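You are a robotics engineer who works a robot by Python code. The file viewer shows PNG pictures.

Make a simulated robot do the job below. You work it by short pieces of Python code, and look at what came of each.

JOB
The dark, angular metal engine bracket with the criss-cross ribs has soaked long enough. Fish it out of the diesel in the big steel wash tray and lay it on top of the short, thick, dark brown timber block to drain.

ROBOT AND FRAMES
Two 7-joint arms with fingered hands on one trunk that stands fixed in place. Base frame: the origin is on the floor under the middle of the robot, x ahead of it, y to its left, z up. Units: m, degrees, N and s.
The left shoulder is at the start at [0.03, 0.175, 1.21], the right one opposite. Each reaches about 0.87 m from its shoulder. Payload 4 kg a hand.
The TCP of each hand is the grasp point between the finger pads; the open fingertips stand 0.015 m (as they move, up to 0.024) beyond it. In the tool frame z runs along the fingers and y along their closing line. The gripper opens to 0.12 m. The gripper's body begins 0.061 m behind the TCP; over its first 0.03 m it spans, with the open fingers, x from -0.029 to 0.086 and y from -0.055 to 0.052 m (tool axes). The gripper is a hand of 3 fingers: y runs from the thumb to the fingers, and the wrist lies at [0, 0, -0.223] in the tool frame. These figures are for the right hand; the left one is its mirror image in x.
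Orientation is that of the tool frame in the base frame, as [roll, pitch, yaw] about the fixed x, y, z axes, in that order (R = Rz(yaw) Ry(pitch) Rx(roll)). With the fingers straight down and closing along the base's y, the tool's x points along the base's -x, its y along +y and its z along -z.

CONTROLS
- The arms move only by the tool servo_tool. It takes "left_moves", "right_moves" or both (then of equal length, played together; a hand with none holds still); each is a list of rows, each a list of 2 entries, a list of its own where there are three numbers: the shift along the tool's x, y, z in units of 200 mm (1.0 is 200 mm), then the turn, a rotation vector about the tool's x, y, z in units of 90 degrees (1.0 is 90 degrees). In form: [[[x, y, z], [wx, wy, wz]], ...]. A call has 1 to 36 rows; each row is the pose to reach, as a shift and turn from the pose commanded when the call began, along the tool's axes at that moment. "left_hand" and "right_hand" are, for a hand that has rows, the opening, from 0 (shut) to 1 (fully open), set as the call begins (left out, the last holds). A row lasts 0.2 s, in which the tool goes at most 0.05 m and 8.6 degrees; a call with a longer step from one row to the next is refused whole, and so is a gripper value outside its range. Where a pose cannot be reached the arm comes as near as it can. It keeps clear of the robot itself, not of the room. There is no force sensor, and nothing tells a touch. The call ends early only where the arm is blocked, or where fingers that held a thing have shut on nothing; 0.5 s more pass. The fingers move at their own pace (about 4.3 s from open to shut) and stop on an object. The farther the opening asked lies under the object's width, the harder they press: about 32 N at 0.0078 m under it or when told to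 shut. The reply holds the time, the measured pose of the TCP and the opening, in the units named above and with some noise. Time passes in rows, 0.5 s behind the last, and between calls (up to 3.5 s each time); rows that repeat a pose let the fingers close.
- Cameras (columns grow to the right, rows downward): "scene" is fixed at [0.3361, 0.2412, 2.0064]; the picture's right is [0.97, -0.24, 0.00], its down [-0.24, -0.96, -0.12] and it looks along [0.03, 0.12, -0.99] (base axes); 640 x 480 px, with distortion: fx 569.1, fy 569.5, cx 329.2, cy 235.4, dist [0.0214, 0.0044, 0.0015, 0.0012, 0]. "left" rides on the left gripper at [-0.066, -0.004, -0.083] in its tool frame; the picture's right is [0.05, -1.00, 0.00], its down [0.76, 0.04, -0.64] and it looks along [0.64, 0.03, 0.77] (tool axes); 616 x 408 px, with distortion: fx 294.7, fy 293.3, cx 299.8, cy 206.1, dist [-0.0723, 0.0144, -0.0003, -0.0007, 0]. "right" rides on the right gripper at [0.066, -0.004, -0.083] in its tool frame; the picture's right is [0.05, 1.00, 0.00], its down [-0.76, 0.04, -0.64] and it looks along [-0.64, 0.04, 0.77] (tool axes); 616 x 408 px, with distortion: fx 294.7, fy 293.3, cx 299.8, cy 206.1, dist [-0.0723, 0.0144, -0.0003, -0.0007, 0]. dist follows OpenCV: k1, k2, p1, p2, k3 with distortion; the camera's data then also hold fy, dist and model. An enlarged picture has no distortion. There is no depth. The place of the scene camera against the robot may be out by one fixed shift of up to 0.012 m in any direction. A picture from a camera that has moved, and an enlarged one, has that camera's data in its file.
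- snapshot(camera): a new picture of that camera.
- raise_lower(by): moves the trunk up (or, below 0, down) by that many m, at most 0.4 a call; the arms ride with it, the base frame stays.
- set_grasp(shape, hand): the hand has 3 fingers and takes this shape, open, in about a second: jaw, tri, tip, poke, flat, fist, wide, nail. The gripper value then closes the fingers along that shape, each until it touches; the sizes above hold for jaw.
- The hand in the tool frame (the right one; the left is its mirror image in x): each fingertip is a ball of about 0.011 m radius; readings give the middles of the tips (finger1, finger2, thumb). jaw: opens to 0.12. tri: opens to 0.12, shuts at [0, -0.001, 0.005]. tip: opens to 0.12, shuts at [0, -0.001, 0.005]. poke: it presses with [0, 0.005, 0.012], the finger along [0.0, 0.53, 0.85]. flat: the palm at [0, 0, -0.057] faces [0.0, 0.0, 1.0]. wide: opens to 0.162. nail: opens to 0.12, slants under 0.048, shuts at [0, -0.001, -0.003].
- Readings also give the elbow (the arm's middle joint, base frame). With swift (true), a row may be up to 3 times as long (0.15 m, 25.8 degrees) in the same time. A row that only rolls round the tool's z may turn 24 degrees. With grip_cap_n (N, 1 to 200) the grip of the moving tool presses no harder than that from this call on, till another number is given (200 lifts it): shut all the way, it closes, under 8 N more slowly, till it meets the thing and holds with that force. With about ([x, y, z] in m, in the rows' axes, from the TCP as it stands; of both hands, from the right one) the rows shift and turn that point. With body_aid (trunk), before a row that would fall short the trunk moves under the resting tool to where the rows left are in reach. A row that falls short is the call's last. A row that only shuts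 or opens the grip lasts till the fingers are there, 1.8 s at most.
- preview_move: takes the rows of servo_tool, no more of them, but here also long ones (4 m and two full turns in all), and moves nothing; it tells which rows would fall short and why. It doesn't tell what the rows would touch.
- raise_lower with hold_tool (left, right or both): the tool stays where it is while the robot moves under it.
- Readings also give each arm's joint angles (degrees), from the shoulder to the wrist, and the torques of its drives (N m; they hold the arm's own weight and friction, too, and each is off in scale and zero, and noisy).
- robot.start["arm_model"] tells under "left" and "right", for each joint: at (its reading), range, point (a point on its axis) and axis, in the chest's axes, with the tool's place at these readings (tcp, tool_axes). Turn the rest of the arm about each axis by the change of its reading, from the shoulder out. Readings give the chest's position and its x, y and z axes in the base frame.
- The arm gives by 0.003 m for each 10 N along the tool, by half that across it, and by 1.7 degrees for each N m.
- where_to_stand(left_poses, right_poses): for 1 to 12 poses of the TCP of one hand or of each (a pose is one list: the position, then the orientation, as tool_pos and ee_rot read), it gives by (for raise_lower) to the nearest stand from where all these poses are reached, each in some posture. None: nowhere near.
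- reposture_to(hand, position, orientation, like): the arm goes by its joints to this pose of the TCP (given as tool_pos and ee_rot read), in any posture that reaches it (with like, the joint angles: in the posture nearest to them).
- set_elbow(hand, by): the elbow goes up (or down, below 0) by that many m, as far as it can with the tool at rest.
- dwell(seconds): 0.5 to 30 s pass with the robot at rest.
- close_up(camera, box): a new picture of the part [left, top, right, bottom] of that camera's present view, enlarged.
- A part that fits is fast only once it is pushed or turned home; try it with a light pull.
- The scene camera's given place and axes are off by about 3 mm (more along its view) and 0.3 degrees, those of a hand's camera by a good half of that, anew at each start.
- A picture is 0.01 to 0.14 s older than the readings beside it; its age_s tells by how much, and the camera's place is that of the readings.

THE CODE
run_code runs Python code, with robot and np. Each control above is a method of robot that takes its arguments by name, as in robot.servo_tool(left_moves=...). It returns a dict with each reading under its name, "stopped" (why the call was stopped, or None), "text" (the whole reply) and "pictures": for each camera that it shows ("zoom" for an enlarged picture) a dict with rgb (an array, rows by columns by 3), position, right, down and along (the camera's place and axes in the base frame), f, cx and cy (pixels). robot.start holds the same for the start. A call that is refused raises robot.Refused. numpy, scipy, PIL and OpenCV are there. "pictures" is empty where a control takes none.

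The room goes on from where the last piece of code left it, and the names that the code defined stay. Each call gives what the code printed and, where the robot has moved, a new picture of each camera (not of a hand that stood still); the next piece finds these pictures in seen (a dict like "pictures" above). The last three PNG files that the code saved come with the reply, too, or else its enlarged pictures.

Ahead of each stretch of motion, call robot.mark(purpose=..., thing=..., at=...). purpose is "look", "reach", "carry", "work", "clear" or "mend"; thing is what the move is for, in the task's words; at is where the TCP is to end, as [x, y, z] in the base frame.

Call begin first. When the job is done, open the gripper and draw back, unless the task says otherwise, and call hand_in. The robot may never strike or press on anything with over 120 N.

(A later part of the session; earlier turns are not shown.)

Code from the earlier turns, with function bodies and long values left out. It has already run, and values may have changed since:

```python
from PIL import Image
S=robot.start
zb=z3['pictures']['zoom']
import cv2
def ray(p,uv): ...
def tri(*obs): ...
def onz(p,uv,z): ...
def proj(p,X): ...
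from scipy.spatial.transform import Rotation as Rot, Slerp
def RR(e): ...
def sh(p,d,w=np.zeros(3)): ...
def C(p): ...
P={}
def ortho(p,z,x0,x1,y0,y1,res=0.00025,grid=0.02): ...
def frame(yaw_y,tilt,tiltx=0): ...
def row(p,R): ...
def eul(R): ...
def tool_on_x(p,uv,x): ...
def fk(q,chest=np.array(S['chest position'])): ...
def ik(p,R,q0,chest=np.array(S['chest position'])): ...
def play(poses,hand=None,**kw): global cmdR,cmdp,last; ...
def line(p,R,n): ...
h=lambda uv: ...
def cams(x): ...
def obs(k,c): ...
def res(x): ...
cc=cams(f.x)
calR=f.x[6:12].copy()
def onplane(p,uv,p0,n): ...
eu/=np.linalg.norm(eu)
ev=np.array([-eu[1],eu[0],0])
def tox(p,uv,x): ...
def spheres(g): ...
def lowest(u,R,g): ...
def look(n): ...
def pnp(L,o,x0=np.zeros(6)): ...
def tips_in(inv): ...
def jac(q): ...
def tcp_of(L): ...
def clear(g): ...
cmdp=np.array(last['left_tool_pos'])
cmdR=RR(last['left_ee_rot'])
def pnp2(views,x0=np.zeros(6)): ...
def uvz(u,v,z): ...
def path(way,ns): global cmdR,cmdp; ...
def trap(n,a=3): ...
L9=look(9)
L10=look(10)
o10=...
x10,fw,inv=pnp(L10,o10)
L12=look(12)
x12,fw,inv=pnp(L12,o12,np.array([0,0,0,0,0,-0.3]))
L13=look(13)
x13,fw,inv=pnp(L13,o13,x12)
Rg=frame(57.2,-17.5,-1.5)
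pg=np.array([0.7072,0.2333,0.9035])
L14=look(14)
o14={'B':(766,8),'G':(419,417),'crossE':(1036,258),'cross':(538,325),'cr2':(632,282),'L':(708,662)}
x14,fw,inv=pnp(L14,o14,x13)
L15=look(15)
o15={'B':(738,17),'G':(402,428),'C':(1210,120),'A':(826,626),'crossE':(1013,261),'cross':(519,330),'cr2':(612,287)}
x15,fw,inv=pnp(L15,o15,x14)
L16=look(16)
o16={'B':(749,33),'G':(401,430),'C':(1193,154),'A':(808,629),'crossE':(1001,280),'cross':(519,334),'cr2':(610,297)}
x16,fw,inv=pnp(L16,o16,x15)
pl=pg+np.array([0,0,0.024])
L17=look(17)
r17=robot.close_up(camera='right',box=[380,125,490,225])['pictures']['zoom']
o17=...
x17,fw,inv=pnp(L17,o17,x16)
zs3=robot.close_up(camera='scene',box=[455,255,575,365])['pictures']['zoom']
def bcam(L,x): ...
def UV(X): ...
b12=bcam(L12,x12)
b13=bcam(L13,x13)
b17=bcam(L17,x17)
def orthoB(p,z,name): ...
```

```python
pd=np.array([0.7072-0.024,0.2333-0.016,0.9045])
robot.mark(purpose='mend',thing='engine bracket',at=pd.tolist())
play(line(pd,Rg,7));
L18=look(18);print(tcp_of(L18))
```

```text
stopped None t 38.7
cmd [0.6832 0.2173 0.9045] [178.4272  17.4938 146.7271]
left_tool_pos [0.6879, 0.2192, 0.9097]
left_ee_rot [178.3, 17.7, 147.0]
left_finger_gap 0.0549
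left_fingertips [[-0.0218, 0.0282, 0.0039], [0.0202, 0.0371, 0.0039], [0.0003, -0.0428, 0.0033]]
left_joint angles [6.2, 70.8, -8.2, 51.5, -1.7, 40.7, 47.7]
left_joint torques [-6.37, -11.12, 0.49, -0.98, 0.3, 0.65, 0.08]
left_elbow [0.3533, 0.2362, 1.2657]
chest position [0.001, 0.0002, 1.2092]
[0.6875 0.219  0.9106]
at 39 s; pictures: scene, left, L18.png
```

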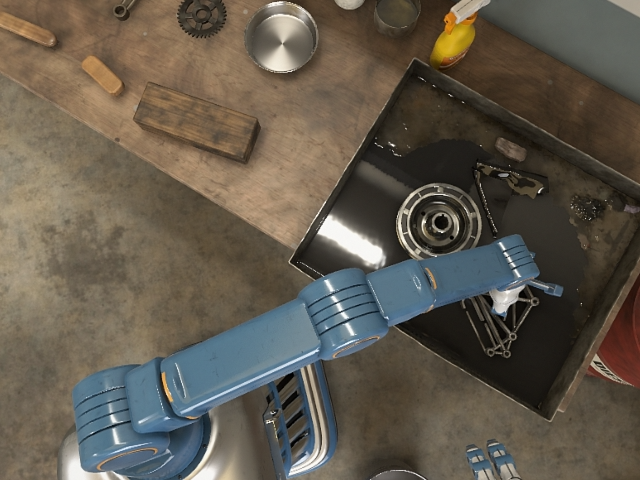

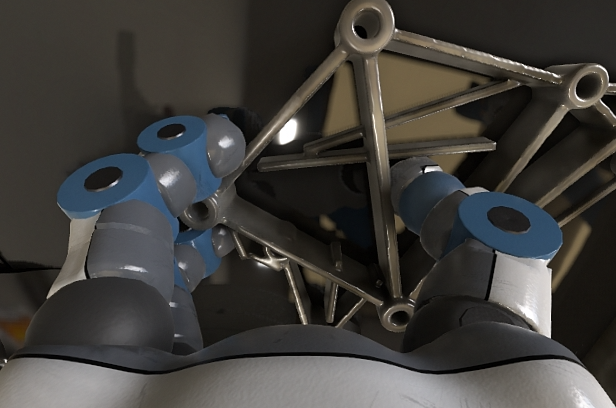

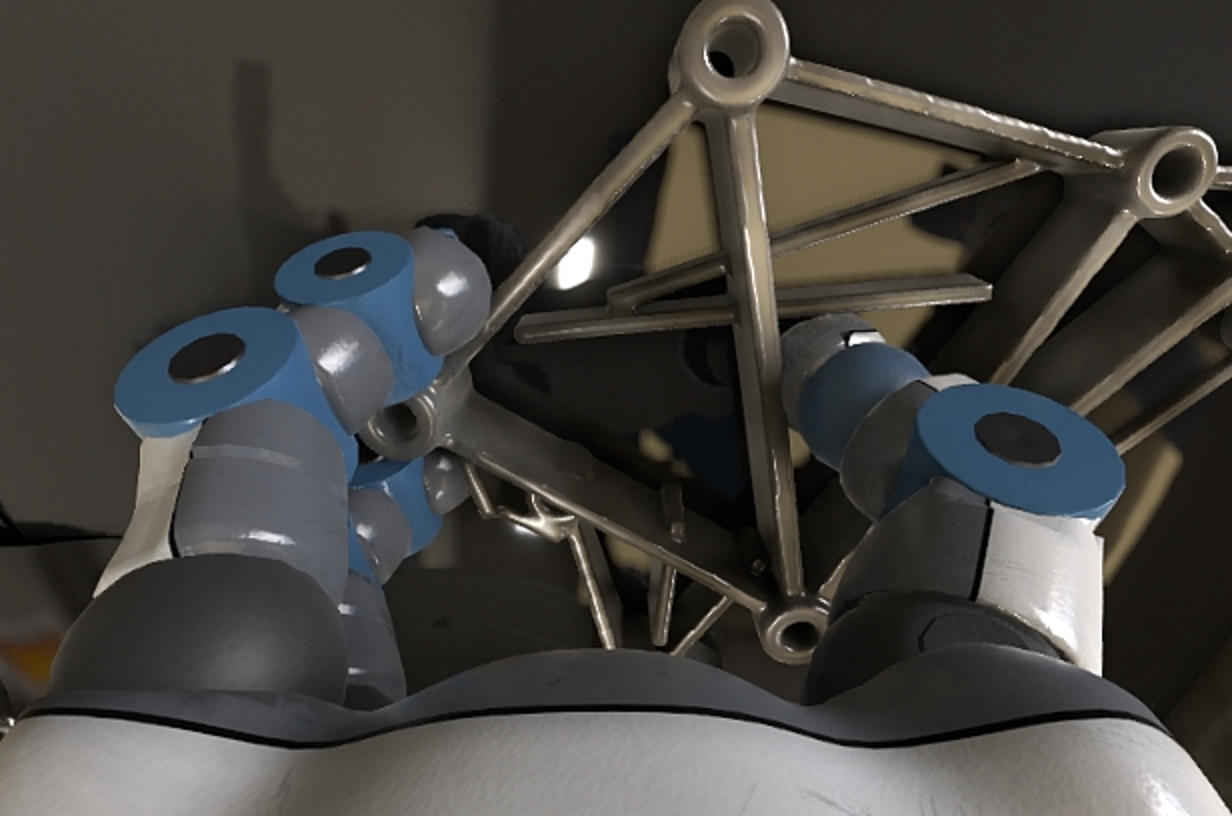

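```python
o18={'B':(733,48),'G':(399,423),'C':(1177,171),'A':(798,634),'crossE':(992,294),'cross':(514,334),'cr2':(606,300)}
x18,fw,inv=pnp(L18,o18,x16);tips_in(inv)
for k in list('ABCDEFG'):print(k,fw(P[k]),round(fw(P[k])[2]-P[k][2]+0.0022,4))
```

```text
pose [-0.03   -0.0205 -0.0026] [ -0.6393  -0.4828 -18.4618] rms 1.2233521168580632
u,v,depth mm
 [[ 86.5258  55.5574  -4.2141]
 [ 48.1812  70.7114   7.7549]
 [ 55.0052 -11.2701   4.1709]]
A [0.6199 0.2156 0.9117] -0.0011
B [0.7215 0.1703 0.9102] 0.0001
C [0.6638 0.1166 0.9052] 0.0004
D [0.6431 0.0884 0.9071] 0.0006
E [0.6155 0.0976 0.9031] 0.0004
F [0.6224 0.2595 0.9075] -0.0016
G [0.7053 0.2527 0.9115] -0.001
at 39 s; pictures: none, as the robot has not moved
```

```python
th=fw(uvz(0.0465,-0.0155,0.903));G=fw(P['G']);d=G-th;d[2]=0;yaw=np.degrees(np.arctan2(d[1],d[0]));print(th,yaw)
Rg=frame(yaw,-11,1.5)
pg=th-Rg@np.array([0,-0.0505,0.003]);pg[2]=0.900;pg[:2]-=[0.001,0.0005]
print(pg,np.linalg.norm(pg-0.223*Rg[:,2]-[0.0306,0.175,1.21]),robot.preview_move(left_moves=[row(pg,Rg)])['text'])
robot.mark(purpose='mend',thing='engine bracket',at=pg.tolist())
p0=np.array([0.6865,0.2188,0.909]);R0=cmdR.copy();sl=Slerp([0,1],Rot.from_matrix([R0,Rg]))
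ps=[(p0,R0)]*2
for u,w in zip([0.05,0.25,0.6,0.9,1,1],[0,0.05,0.25,0.55,0.85,1]):
    p=p0+(pg-p0)*u;p[2]=p0[2]+(pg[2]-p0[2])*w;ps.append((p,sl(u).as_matrix()))
play(ps,hand=0.65);
L19=look(19);print(tcp_of(L19))
```

```text
[0.6561 0.1823 0.9004] 55.03597313316684
[0.6836 0.2236 0.9   ] 0.6328753175793151 every row is in reach
left fingertips at the last pose, as now bent (base frame): [[0.718, 0.235, 0.898], [0.691, 0.266, 0.89], [0.661, 0.188, 0.897]]
stopped None t 40.7
cmd [0.6836 0.2236 0.9   ] [-178.4719   10.9962  145.3275]
left_tool_pos [0.6869, 0.2235, 0.9045]
left_ee_rot [-179.2, 11.1, 145.2]
left_finger_gap 0.0777
left_fingertips [[-0.0151, 0.0491, 0.0052], [0.0155, 0.05, 0.0034], [-0.0001, -0.052, 0.0029]]
left_joint angles [6.7, 79.5, -9.4, 32.8, -2.8, 57.6, 47.3]
left_joint torques [-5.33, -12.18, -0.07, -2.95, 0.29, 0.11, 0.09]
left_elbow [0.3623, 0.2261, 1.2184]
chest position [0.0007, 0.0, 1.2092]
[0.6877 0.2247 0.9058]
at 41 s; pictures: scene, left, L19.png
```

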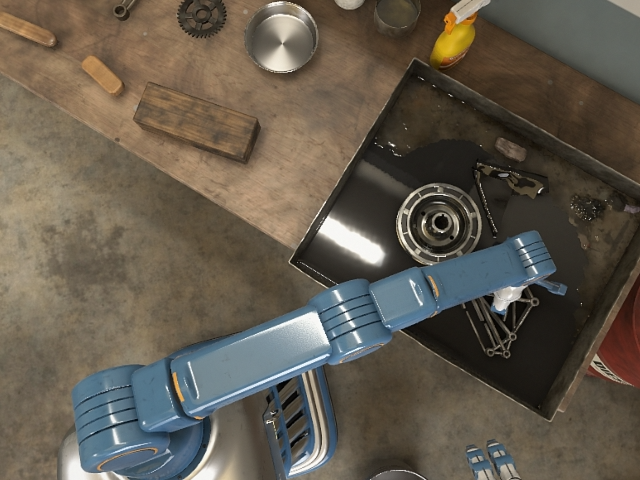

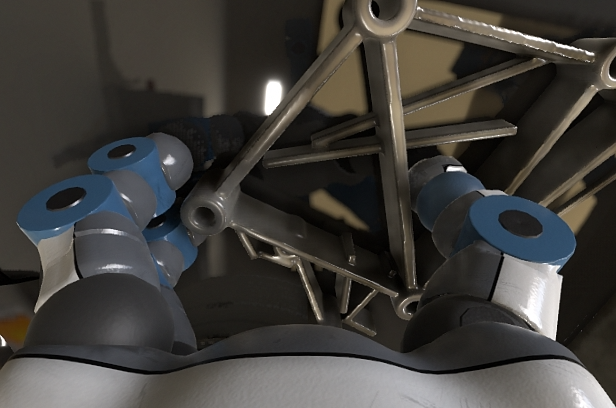

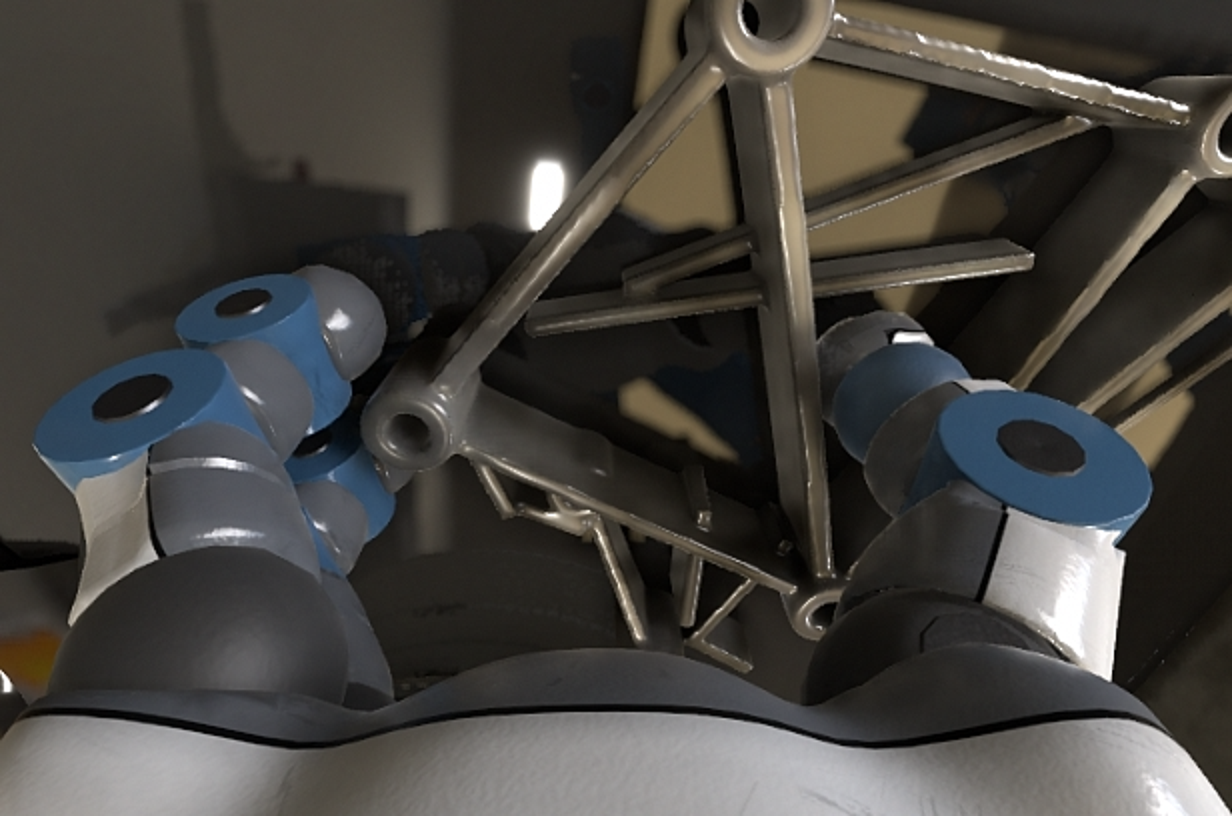

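```python
o19={'B':(775,10),'G':(405,432),'A':(825,611),'crossE':(1033,263),'cross':(527,329),'cr2':(621,279),'L':(690,643)}
x19,fw,inv=pnp(L19,o19,x18);tips_in(inv)
mp=np.array(last['left_tool_pos']);mR=RR(last['left_ee_rot'])
print(np.array(last['left_fingertips'])@mR.T+mp)
```

```text
pose [-0.0305 -0.0198 -0.0015] [ -0.3031  -0.3758 -19.1284] rms 1.9484143812088215
u,v,depth mm
 [[ 82.2479  79.8374   8.8415]
 [ 52.4804  86.0977  12.7294]
 [ 49.3042 -16.9394   8.1618]]
[[0.728  0.2547 0.9016]
 [0.7036 0.2727 0.8975]
 [0.6576 0.1805 0.9024]]
at 41 s; pictures: none, as the robot has not moved
```

```python
Rg=frame(yaw,-11,0.0);pg=pg+np.array([0.001,0,0])
robot.mark(purpose='reach',thing='engine bracket',at=pg.tolist())
play([(pg,Rg)]*7,hand=0.0,grip_cap_n=200);
L20=look(20);print(tcp_of(L20))
```

```text
stopped None t 42.2
cmd [0.6846 0.2236 0.9   ] [180.     11.    145.036]
left_tool_pos [0.6858, 0.2213, 0.9062]
left_ee_rot [-179.3, 10.9, 145.0]
left_finger_gap 0.0561
left_fingertips [[-0.021, 0.0327, 0.0032], [0.0198, 0.0391, 0.0042], [0.0004, -0.0407, 0.0016]]
left_joint angles [6.3, 78.8, -9.6, 34.3, -2.9, 56.7, 47.6]
left_joint torques [-4.07, -13.24, -0.89, -2.83, -0.55, -0.49, 0.03]
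left_elbow [0.3621, 0.2241, 1.2245]
chest position [0.0007, -0.0003, 1.2092]
[0.6864 0.223  0.905 ]
at 42 s; pictures: scene, left, L20.png
```

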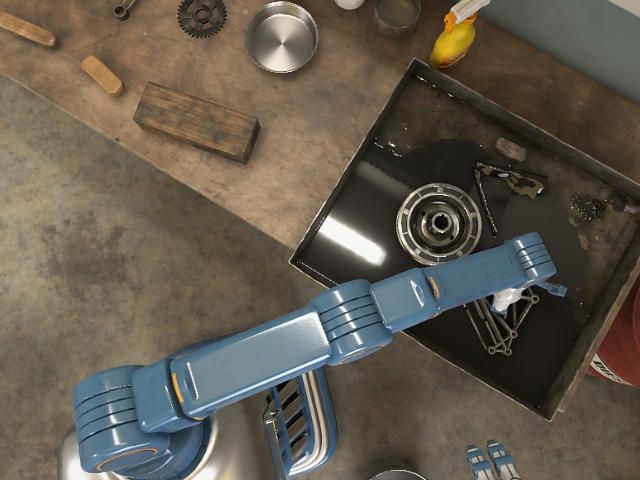

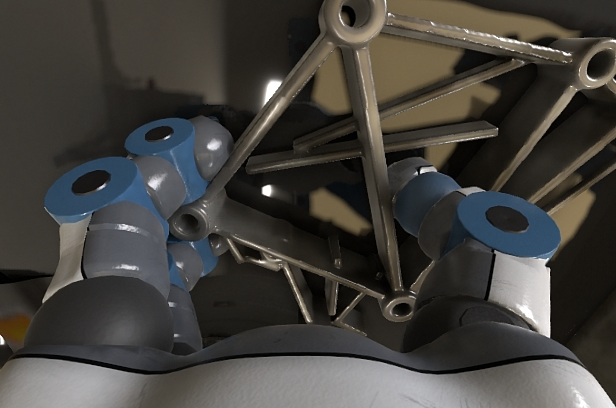

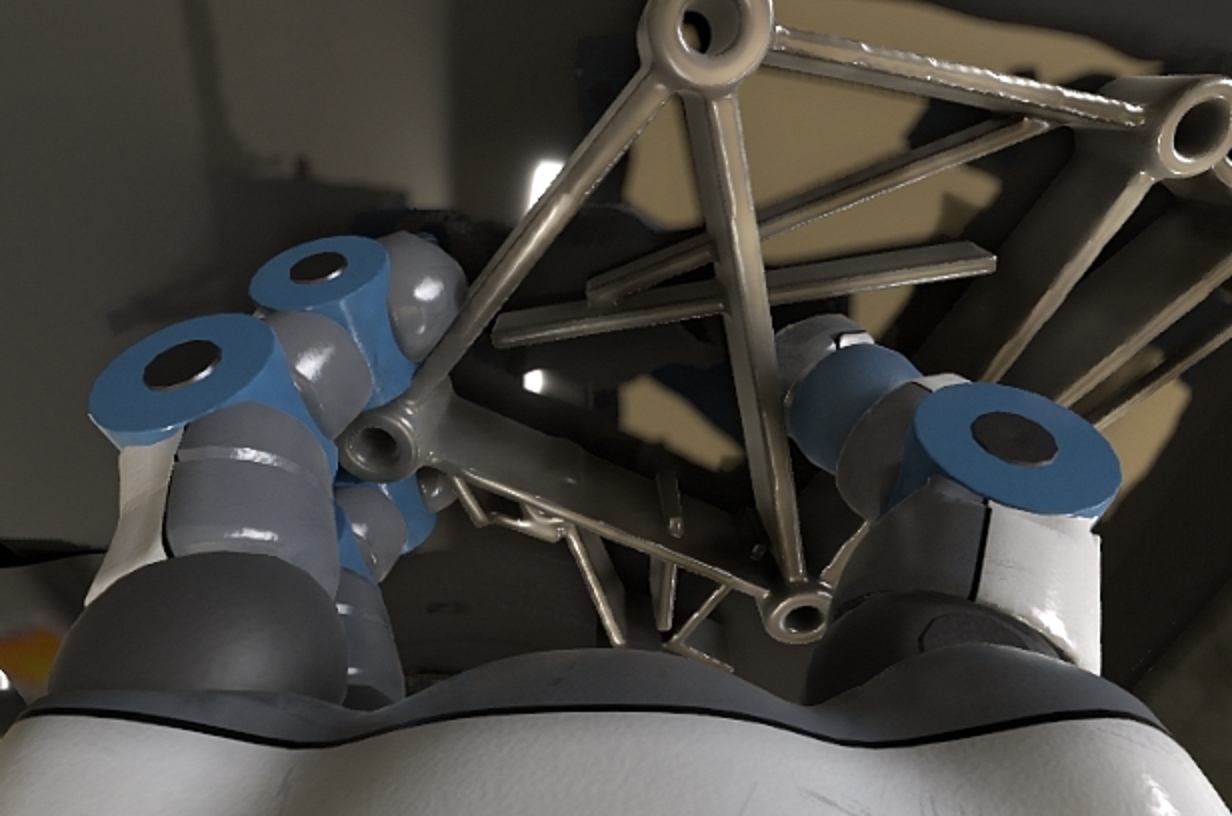

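```python
o20={'B':(710,22),'G':(376,446),'C':(1208,125),'A':(803,616),'crossE':(996,264),'cross':(492,340),'cr2':(586,290),'L':(667,644)}
x20,fw,inv=pnp(L20,o20,x18);tips_in(inv)
pl=pg+np.array([0,0,0.020])
robot.mark(purpose='carry',thing='engine bracket',at=pl.tolist())
play(line(pl,Rg,7));
L21=look(21);print(tcp_of(L21))
def track(La,Lb,o):
    a=cv2.cvtColor(La['rgb'],cv2.COLOR_RGB2GRAY);b=cv2.cvtColor(Lb['rgb'],cv2.COLOR_RGB2GRAY)
    p0=np.array([h(v) for v in o.values()],np.float32)
    p1,st,er=cv2.calcOpticalFlowPyrLK(a,b,p0,None,winSize=(21,21),maxLevel=2)
    print({k:(2*d).round(1).tolist() for k,d in zip(o,(p1-p0).astype(float))})
    return {k:tuple((q+0.5)*2-0.5) for k,q,s_ in zip(o,p1,st) if s_}
o21=track(L20,L21,o20);x21,fw,inv=pnp(L21,o21,x20);tips_in(inv)
```

```text
pose [-0.0281 -0.016  -0.0021] [ -1.0192  -0.4192 -17.5327] rms 1.6878757860655493
u,v,depth mm
 [[ 86.2277  54.5438   2.5675]
 [ 48.4484  69.1525  10.686 ]
 [ 50.0345 -12.7853   4.7834]]
stopped None t 43.8
cmd [0.6846 0.2236 0.92  ] [180.     11.    145.036]
left_tool_pos [0.6864, 0.2234, 0.9165]
left_ee_rot [179.8, 10.9, 145.0]
left_finger_gap 0.0535
left_fingertips [[-0.021, 0.029, 0.0026], [0.0237, 0.0402, 0.0051], [-0.0004, -0.0403, 0.0014]]
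left_joint angles [5.4, 76.2, -10.1, 37.4, -3.3, 55.8, 48.2]
left_joint torques [-8.21, -20.61, 0.92, -6.92, 0.55, -0.17, 0.17]
left_elbow [0.3612, 0.2248, 1.2393]
chest position [-0.0002, 0.0009, 1.2101]
[0.6884 0.223  0.917 ]
{'B': [-5.9, 33.2], 'G': [4.9, 15.6], 'C': [27.3, -5.2], 'A': [-14.3, -7.2], 'crossE': [-22.3, 15.6], 'cross': [62.6, -55.5], 'cr2': [-1.0, 19.2], 'L': [-9.2, -9.3]}
pose [-0.0277 -0.0147  0.0076] [ -5.6305   0.1186 -17.0027] rms 11.578096881332801
u,v,depth mm
 [[ 85.9379  51.1157  -4.3349]
 [ 45.7349  72.3124   3.6775]
 [ 50.9662 -11.6361   3.8802]]
at 44 s; pictures: scene, left, L21.png
```

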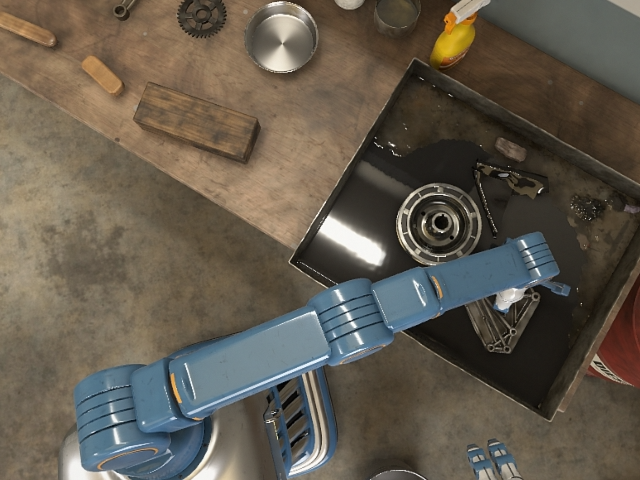

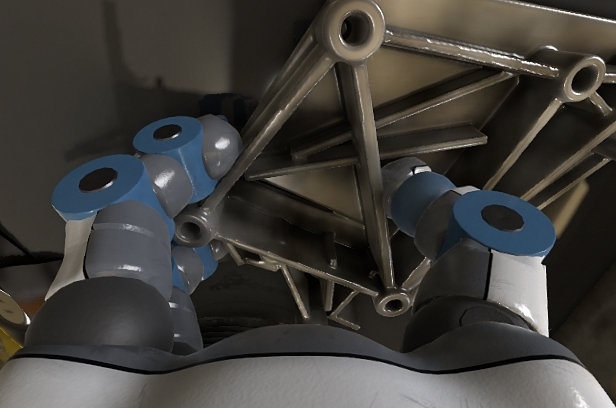

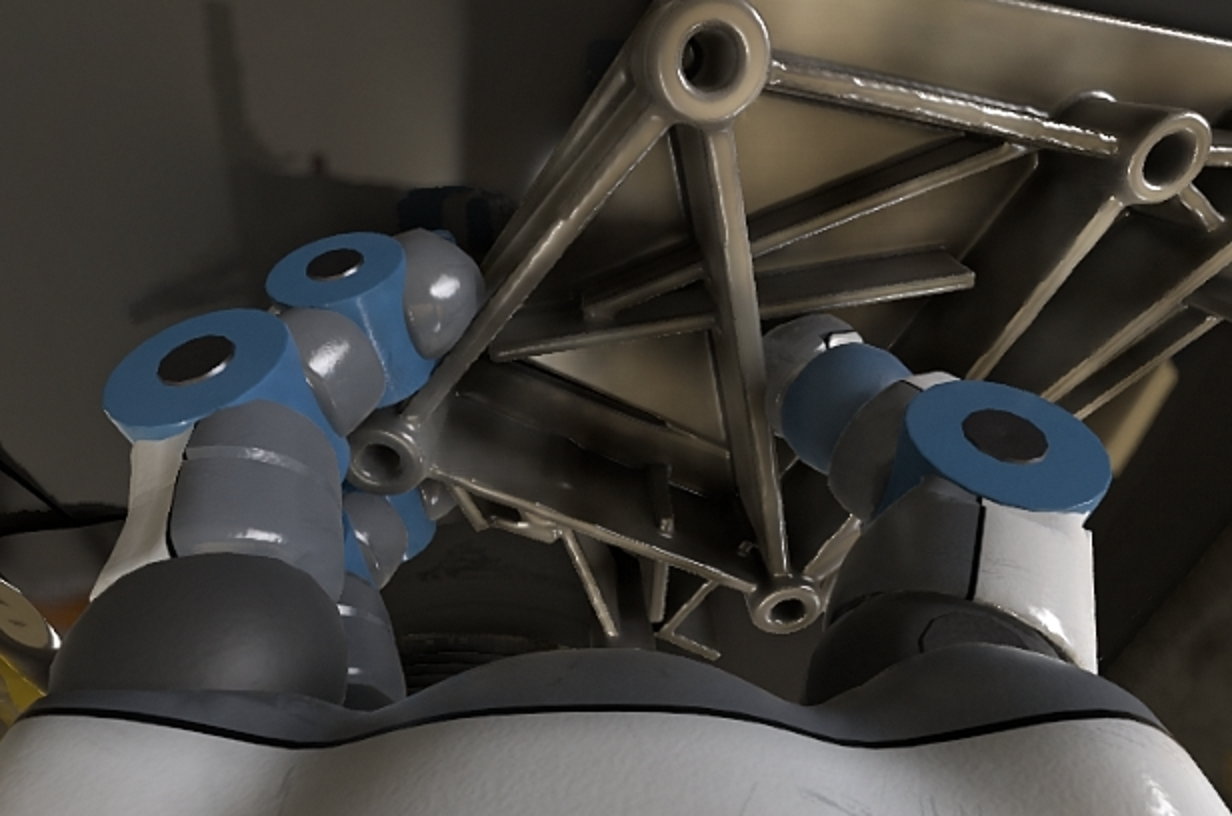

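```python
o21={'B':(715,55),'G':(384,462),'C':(1169,156),'A':(787,609),'crossE':(975,281),'cross':(490,355),'cr2':(587,310),'L':(660,634)}
x21,fw,inv=pnp(L21,o21,x20);tips_in(inv)
for k in list('ABCDEFG')+['hook2']:print(k,fw(P[k]),round(fw(P[k])[2]-P[k][2]+0.0022,4))
r21=robot.close_up(camera='right',box=[380,105,500,215])['pictures']['zoom']
```

```text
pose [-0.0296 -0.013   0.0044] [  1.3203  -4.4171 -18.4409] rms 1.1234929874811914
u,v,depth mm
 [[ 86.495   51.7495   4.4111]
 [ 45.3271  70.624   13.2844]
 [ 53.2076 -12.4084   2.4092]]
A [0.62   0.2229 0.9173] 0.0045
B [0.7215 0.1777 0.9222] 0.0121
C [0.6644 0.1241 0.9118] 0.007
D [0.6436 0.0959 0.9115] 0.0051
E [0.6164 0.1052 0.9057] 0.003
F [0.6227 0.267  0.9143] 0.0052
G [0.7051 0.26   0.9242] 0.0117
hook2 [0.5903 0.1972 0.9056] 0.0019
at 44 s; pictures: 120_zoom.png
```

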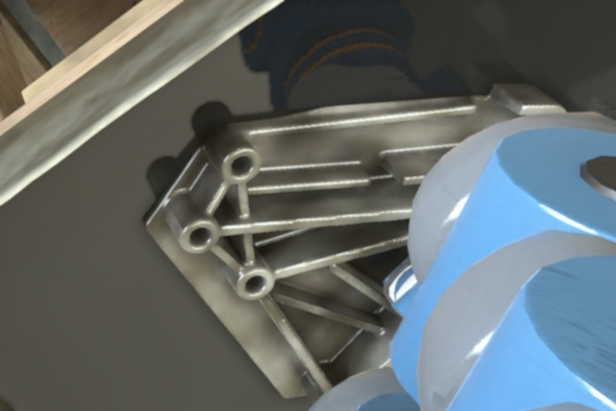

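```python
last=robot.dwell(seconds=1.0)
for k in('time_s','left_tool_pos','left_ee_rot','left_finger_gap','left_fingertips','left_joint torques'):print(k,last[k])
L22=look(22)
o22=track(L21,L22,o21)
r22=robot.close_up(camera='right',box=[380,105,500,215])['pictures']['zoom'];Image.fromarray(r22['rgb']).save('R22.png')
```

```text
time_s 44.8
left_tool_pos [0.6864, 0.2236, 0.9164]
left_ee_rot [179.8, 10.9, 145.0]
left_finger_gap 0.0533
left_fingertips [[-0.021, 0.029, 0.0026], [0.0237, 0.0402, 0.0051], [-0.0004, -0.0403, 0.0014]]
left_joint torques [-8.35, -20.84, 0.94, -6.94, 0.58, -0.23, 0.09]
{'B': [-0.7, 1.7], 'G': [0.5, 0.8], 'C': [-2.0, 2.2], 'A': [-0.9, -0.9], 'crossE': [-1.0, 0.6], 'cross': [0.9, 0.5], 'cr2': [-0.3, 0.4], 'L': [-0.6, -0.6]}
at 45 s; pictures: scene, L22.png, R22.png
```

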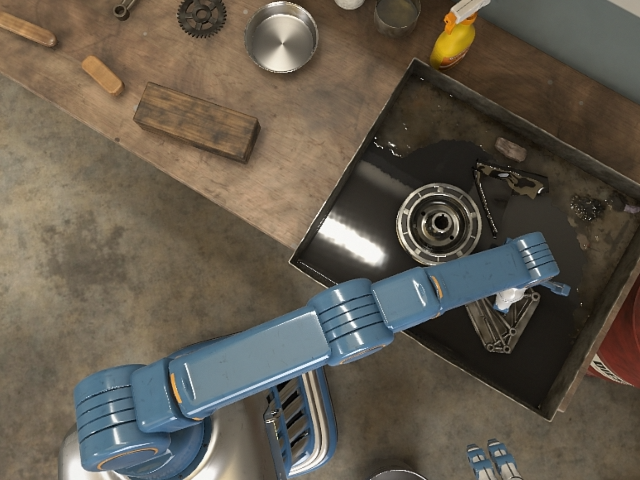

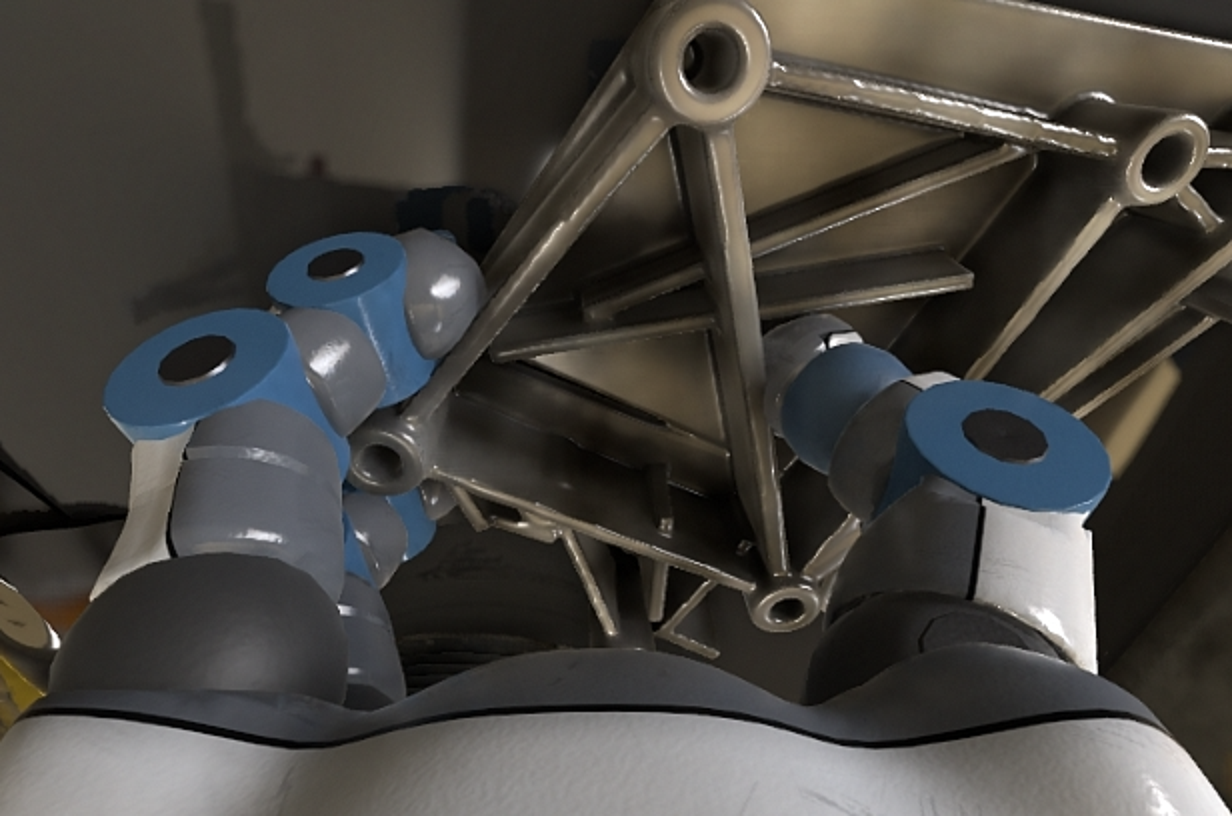

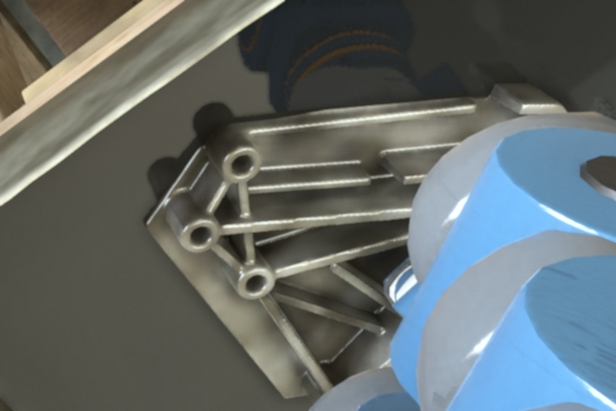

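```python
pl=pg+np.array([0,0,0.029])
robot.mark(purpose='carry',thing='engine bracket',at=pl.tolist())
play(line(pl,Rg,3));
L23=look(23);print(tcp_of(L23))
o23=track(L22,L23,o22)
r23=robot.close_up(camera='right',box=[380,105,500,215])['pictures']['zoom'];Image.fromarray(r23['rgb']).save('R23.png')
```

```text
stopped None t 45.9
cmd [0.6846 0.2236 0.929 ] [180.     11.    145.036]
left_tool_pos [0.6873, 0.2252, 0.9272]
left_ee_rot [179.8, 10.9, 145.0]
left_finger_gap 0.0535
left_fingertips [[-0.021, 0.029, 0.0026], [0.0237, 0.0402, 0.0051], [-0.0004, -0.0403, 0.0014]]
left_joint angles [5.1, 75.0, -10.2, 38.1, -3.3, 56.2, 48.2]
left_joint torques [-8.13, -20.57, 1.39, -7.23, 0.57, -0.25, 0.07]
left_elbow [0.3578, 0.2249, 1.2458]
chest position [-0.0002, 0.001, 1.2101]
[0.6867 0.2247 0.9273]
{'B': [1.8, 1.5], 'G': [0.4, 0.7], 'C': [-2.1, 2.3], 'A': [-1.5, -1.6], 'crossE': [-2.2, 1.2], 'cross': [0.9, 0.3], 'cr2': [0.2, 0.6], 'L': [-0.9, -1.6]}
at 46 s; pictures: scene, left, L23.png, R23.png
```

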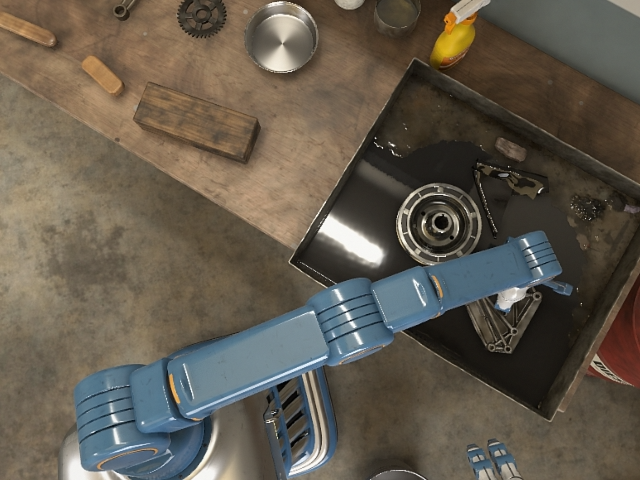

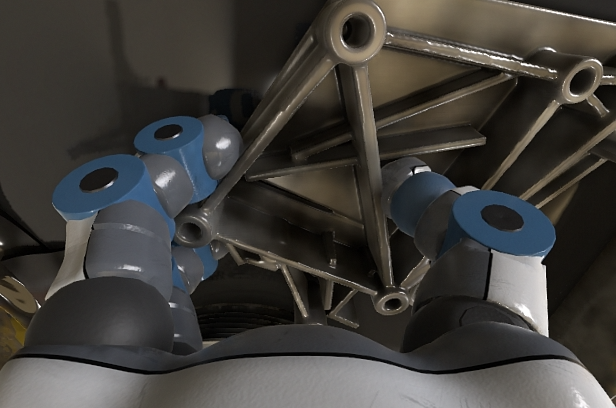

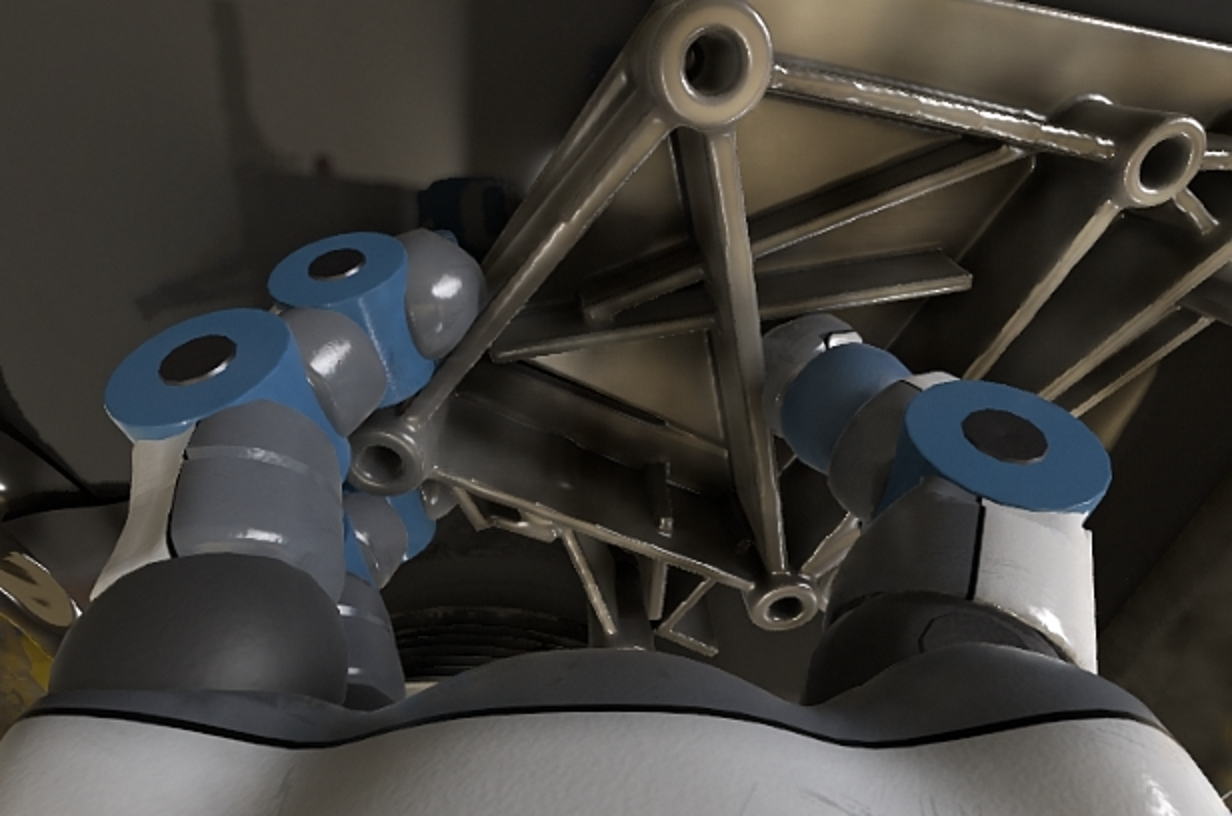

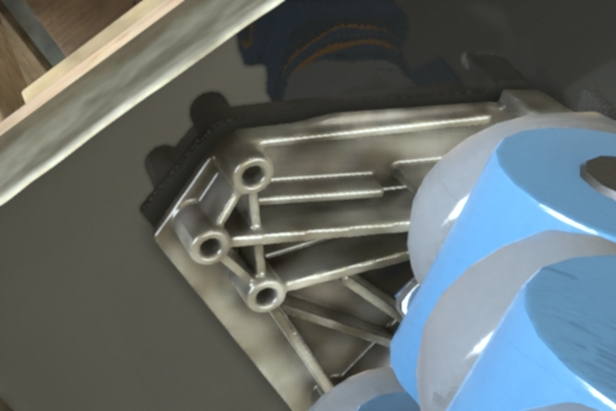

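```python
xs=[]
for o in(o21,o22,o23):
    x,fw,inv=pnp(L23,o,x21);tips_in(inv);xs.append(x)
print('without B')
for o in(o21,o22,o23):
    x,fw,inv=pnp(L23,{k:v for k,v in o.items() if k!='B'},x21);tips_in(inv)
x23,fw,inv=pnp(L23,o23,x21)
zs4=robot.close_up(camera='scene',box=[445,260,565,365])['pictures']['zoom']
orthoB(bcam(C(zs4),x23),0.886,'b3.png');orthoB(bcam(L23,x23),0.886,'b2.png');orthoB(bcam(sh(r23,calR[:3],calR[3:]),x23),0.886,'b1.png');
BL=np.array([onz(C(zb),uv,0.938) for uv in [(145,94),(556,232),(501,385),(85,238)]]);print(BL,BL.mean(0))
sc=C(S['pictures']['scene'])
for nm,uv,z in[('pan',(282,37),0.93),('pan edge',(275,73),0.93),('bottle',(452,45),0.98),('tray far corner',(415,58),0.95),('brush',(103,76),0.9)]:print(nm,onz(sc,uv,z))
```

```text
pose [-0.0313 -0.0115  0.0147] [  1.2978  -4.4148 -18.3477] rms 1.1230412825651606
u,v,depth mm
 [[ 88.8989  52.9876   4.2118]
 [ 47.7617  71.9325  13.0777]
 [ 55.5064 -11.1163   2.23  ]]
pose [-0.0315 -0.0113  0.0144] [  1.2848  -4.5546 -18.3761] rms 1.0709041380942534
u,v,depth mm
 [[ 89.1147  52.9268   4.0528]
 [ 47.9474  71.8491  12.8265]
 [ 55.7573 -11.1919   1.9659]]
pose [-0.0317 -0.0111  0.0139] [  1.4243  -4.9989 -18.5448] rms 1.0088628005920819
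u,v,depth mm
 [[ 89.2113  53.0408   4.2153]
 [ 47.9277  71.8034  12.7834]
 [ 56.0617 -11.1675   1.6293]]
without B
pose [-0.0311 -0.0113  0.0149] [  0.8831  -3.9622 -18.101 ] rms 1.1059414024691516
u,v,depth mm
 [[ 89.0782  52.5545   3.4453]
 [ 48.0795  71.7638  12.3837]
 [ 55.3864 -11.4117   2.2244]]
pose [-0.0313 -0.0112  0.0145] [  1.022   -4.2442 -18.2152] rms 1.0922987361055092
u,v,depth mm
 [[ 89.2118  52.6426   3.5551]
 [ 48.1367  71.7363  12.3898]
 [ 55.6576 -11.3878   1.97  ]]
pose [-0.0316 -0.011   0.014 ] [  1.095   -4.6787 -18.3536] rms 1.0404235712222027
u,v,depth mm
 [[ 89.3966  52.7135   3.6161]
 [ 48.2141  71.6808  12.22  ]
 [ 56.0104 -11.3926   1.6002]]
pose [-0.0317 -0.0111  0.0139] [  1.4243  -4.9989 -18.5448] rms 1.0088628005920819
[[0.0983 0.7609 0.938 ]
 [0.2895 0.6378 0.938 ]
 [0.2442 0.5656 0.938 ]
 [0.0529 0.6922 0.938 ]] [0.1712 0.6641 0.938 ]
pan [0.3731 0.7918 0.93  ]
pan edge [0.3426 0.7222 0.93  ]
bottle [0.6808 0.6743 0.98  ]
tray far corner [0.6142 0.6783 0.95  ]
brush [0.0025 0.8112 0.9   ]
at 46 s; pictures: b3.png, b2.png, b1.png
```

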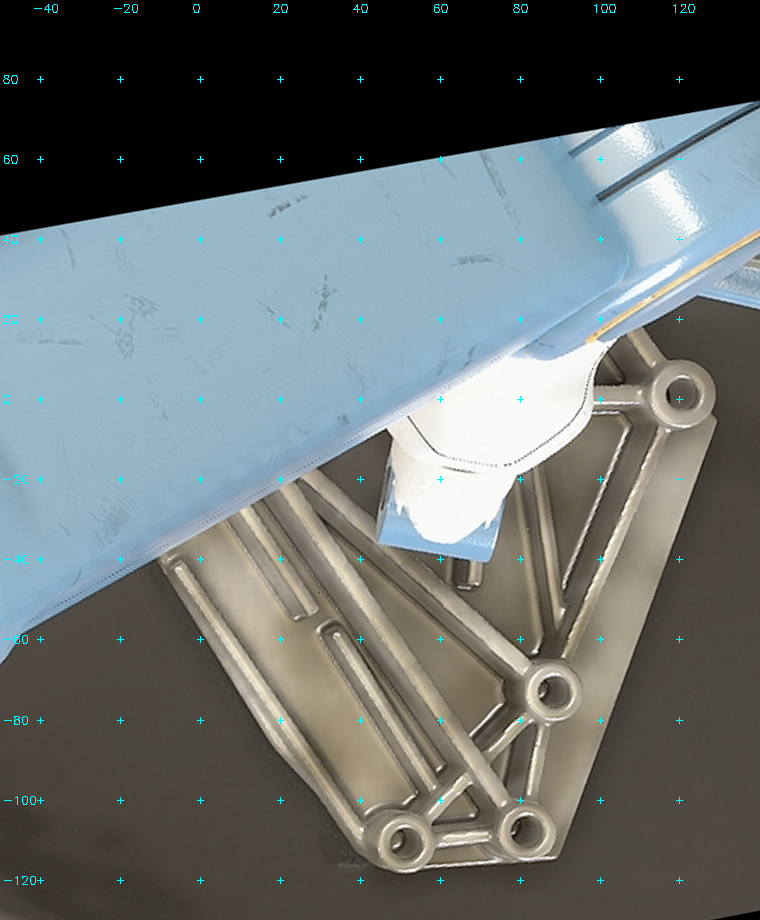

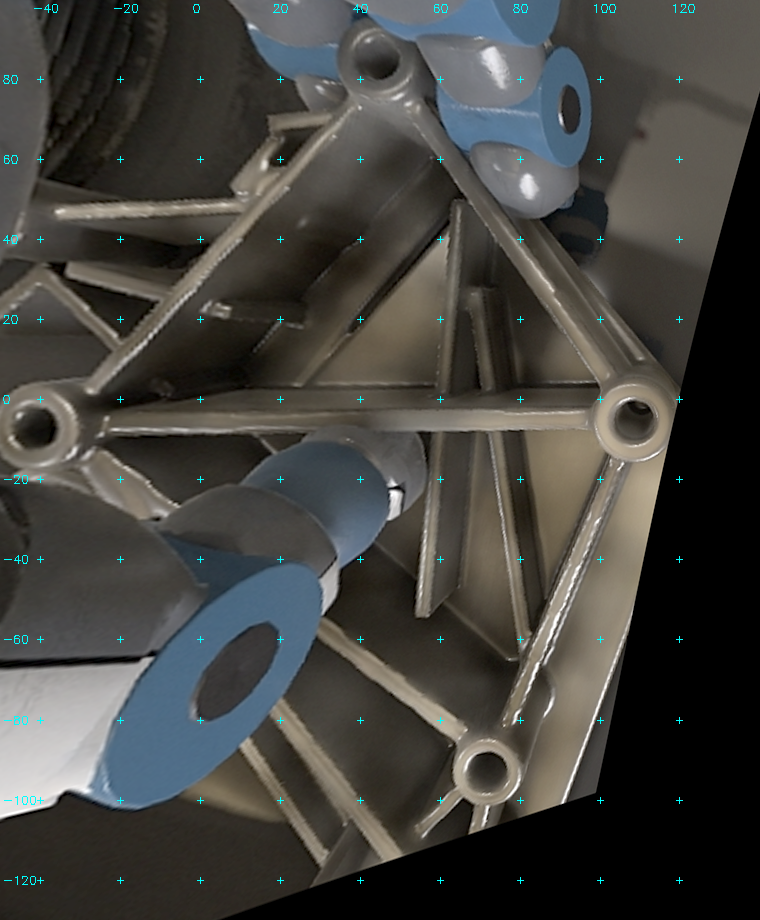

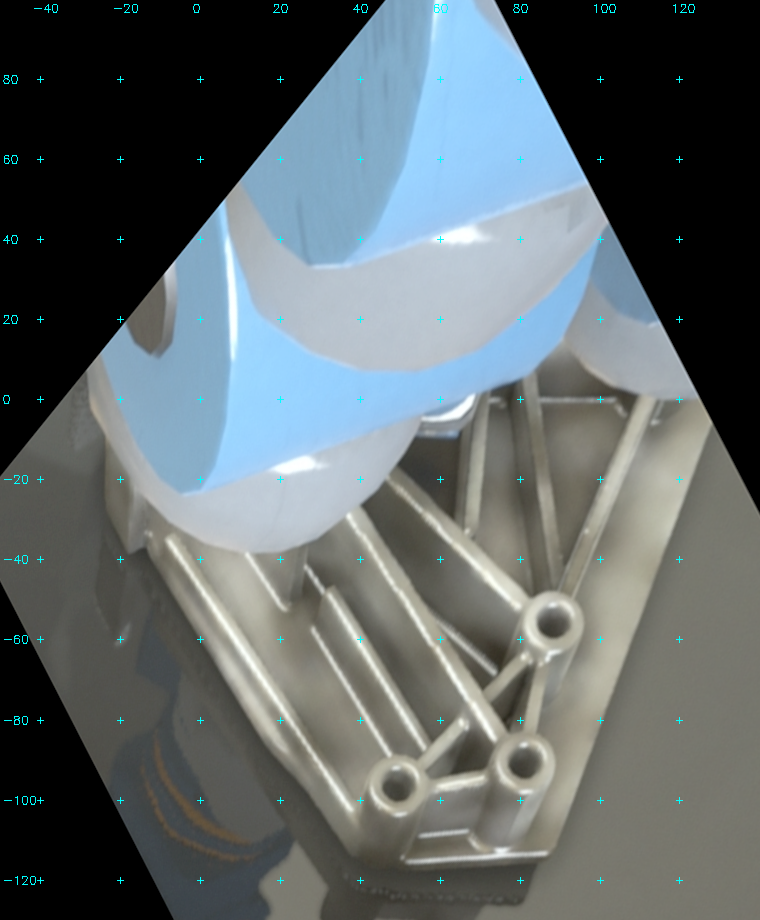

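```python
Rl=RR(S['left_ee_rot']);s0=S['pictures']['left']
tc=dict(s0);tc['position']=np.array([-0.066,-0.004,-0.083])
M=np.array([[0.054,-0.9985,0.002],[0.764,0.040,-0.644],[0.643,0.036,0.765]])
Ms=[np.array([L[k] for k in('right','down','along')])@RR(e) for L,e in((s0,S['left_ee_rot']),(L23,[179.8,10.9,145]),(L22,[179.8,10.9,145]),(L21,[179.8,10.9,145]),(L17,[178.3,17.3,146.7]),(L13,[-179.9,19.9,147.2]),(L9,[179.7,-0.1,-85.2]))]
M=Rot.from_matrix(Ms).mean().as_matrix();print(M)
def bracket_in_tool(L,o,x0):
    import io,contextlib
    with contextlib.redirect_stdout(io.StringIO()): x,fw,inv=pnp(L,o,x0)
    Rc=np.array([L[k] for k in('right','down','along')]);Rt=Rc.T@M;pt=np.array(L['position'])-Rt@tc['position']
    return (lambda t:inv(np.array(t)@Rt.T+pt)),(lambda X:(fw(X)-pt)@Rt)
for nm,L,o,x0,t in[('10',L10,o10,x10,[0,-0.045,0.003]),('14',L14,o14,x14,[0,-0.0552,0.003]),('15',L15,o15,x15,[0,-0.047,0.0027]),('16',L16,o16,x16,[0,-0.0455,0.0027]),('17',L17,o17,x17,[0,-0.044,0.0027]),('18',L18,o18,x18,[0,-0.0433,0.0027]),('19',L19,o19,x19,[0,-0.052,0.003]),('20',L20,o20,x20,[0,-0.0418,0.002]),('21',L21,o21,x21,[0,-0.04,0.0018]),('22',L22,o22,x21,[0,-0.04,0.0018]),('23',L23,o23,x21,[0,-0.04,0.0018])]:
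    a,b=bracket_in_tool(L,o,x0);w=UV(a(t));print(nm,(np.array([w[0],w[1],0.912-w[2]])*1000).round(1))
robot.close_up(camera='left',box=[350,140,470,260]);
```

```text
[[ 0.0546 -0.9985  0.0004]
 [ 0.7644  0.0416 -0.6435]
 [ 0.6425  0.0354  0.7655]]
10 [ 44.8 -14.4   7.8]
14 [ 48.2 -17.    6.5]
15 [ 49.7 -12.7   5.7]
16 [ 52.9 -12.3   4. ]
17 [ 56.5 -11.2  -1.2]
18 [ 54.7 -12.1   2.6]
19 [ 49.4 -15.8   6.8]
20 [ 50.3 -12.2   6.4]
21 [ 54.9 -11.5   2.5]
22 [ 55.1 -11.5   2.2]
23 [ 55.4 -11.5   1.9]
at 46 s; pictures: 130_zoom.png
```

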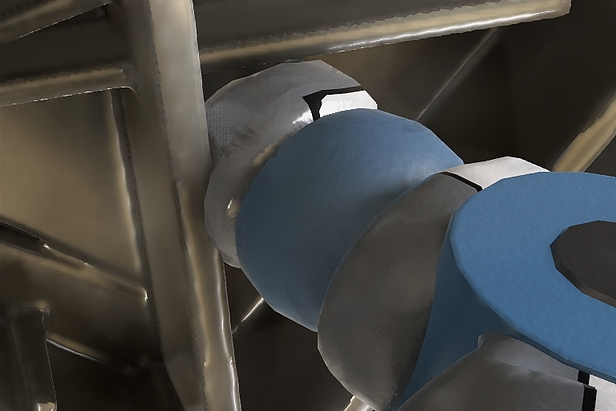

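```python
a,b=bracket_in_tool(L23,o23,x21)
cB=uvz(0.044,-0.022,0.884)   # centre of underside, model frame
def hand_for(b,c_target,yaw_u,level=1.0,Rnow=None):
    o=b(cB);ex=b(cB+eu)-o;ez=b(cB+[0,0,1.])-o;Rb=np.stack([ex,np.cross(ez,ex),ez],1)
    R=Rot.from_euler('z',yaw_u,degrees=True).as_matrix()@Rb.T
    if level<1: R=Slerp([0,1],Rot.from_matrix([Rnow,R]))(level).as_matrix()
    return np.array(c_target)-R@o,R
cn=fw(cB);print(cn)
pd,Rd=hand_for(b,[cn[0]-0.015,cn[1]-0.020,0.8815],-24.0,0.85,cmdR)
print(pd,eul(Rd),np.linalg.norm(pd-0.223*Rd[:,2]-[0.0306,0.175,1.21]))
pv=robot.preview_move(left_moves=[row(pd,Rd)])['text'];print(pv)
if pv.startswith('every'):
    robot.mark(purpose='mend',thing='engine bracket',at=pd.tolist())
    ps=line(pd,Rd,5)
    for (p,R),w in zip(ps,[0.04,0.2,0.5,0.85,1]): p[2]=cmdp[2]+(pd[2]-cmdp[2])*w
    play(ps);L24=look(24)
```

```text
[0.6517 0.1871 0.8981]
[0.6737 0.205  0.9077] [-177.2242    7.5943  145.5751] 0.6327127180606299
every row is in reach
left fingertips at the last pose, as now bent (base frame): [[0.709, 0.217, 0.905], [0.679, 0.251, 0.897], [0.652, 0.173, 0.907]]
stopped None t 47.2
cmd [0.6737 0.205  0.9077] [-177.2242    7.5943  145.5751]
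left_tool_pos [0.6755, 0.206, 0.9079]
left_ee_rot [-177.0, 7.6, 145.6]
left_finger_gap 0.0531
left_fingertips [[-0.021, 0.029, 0.0026], [0.0226, 0.0413, 0.0051], [-0.0003, -0.0395, 0.0021]]
left_joint angles [4.7, 79.8, -10.2, 32.3, -3.0, 61.9, 49.9]
left_joint torques [-8.64, -18.49, 1.03, -6.35, 0.55, 0.06, 0.09]
left_elbow [0.3617, 0.2139, 1.2193]
chest position [-0.0005, 0.001, 1.2102]
at 47 s; pictures: scene, left, L24.png
```

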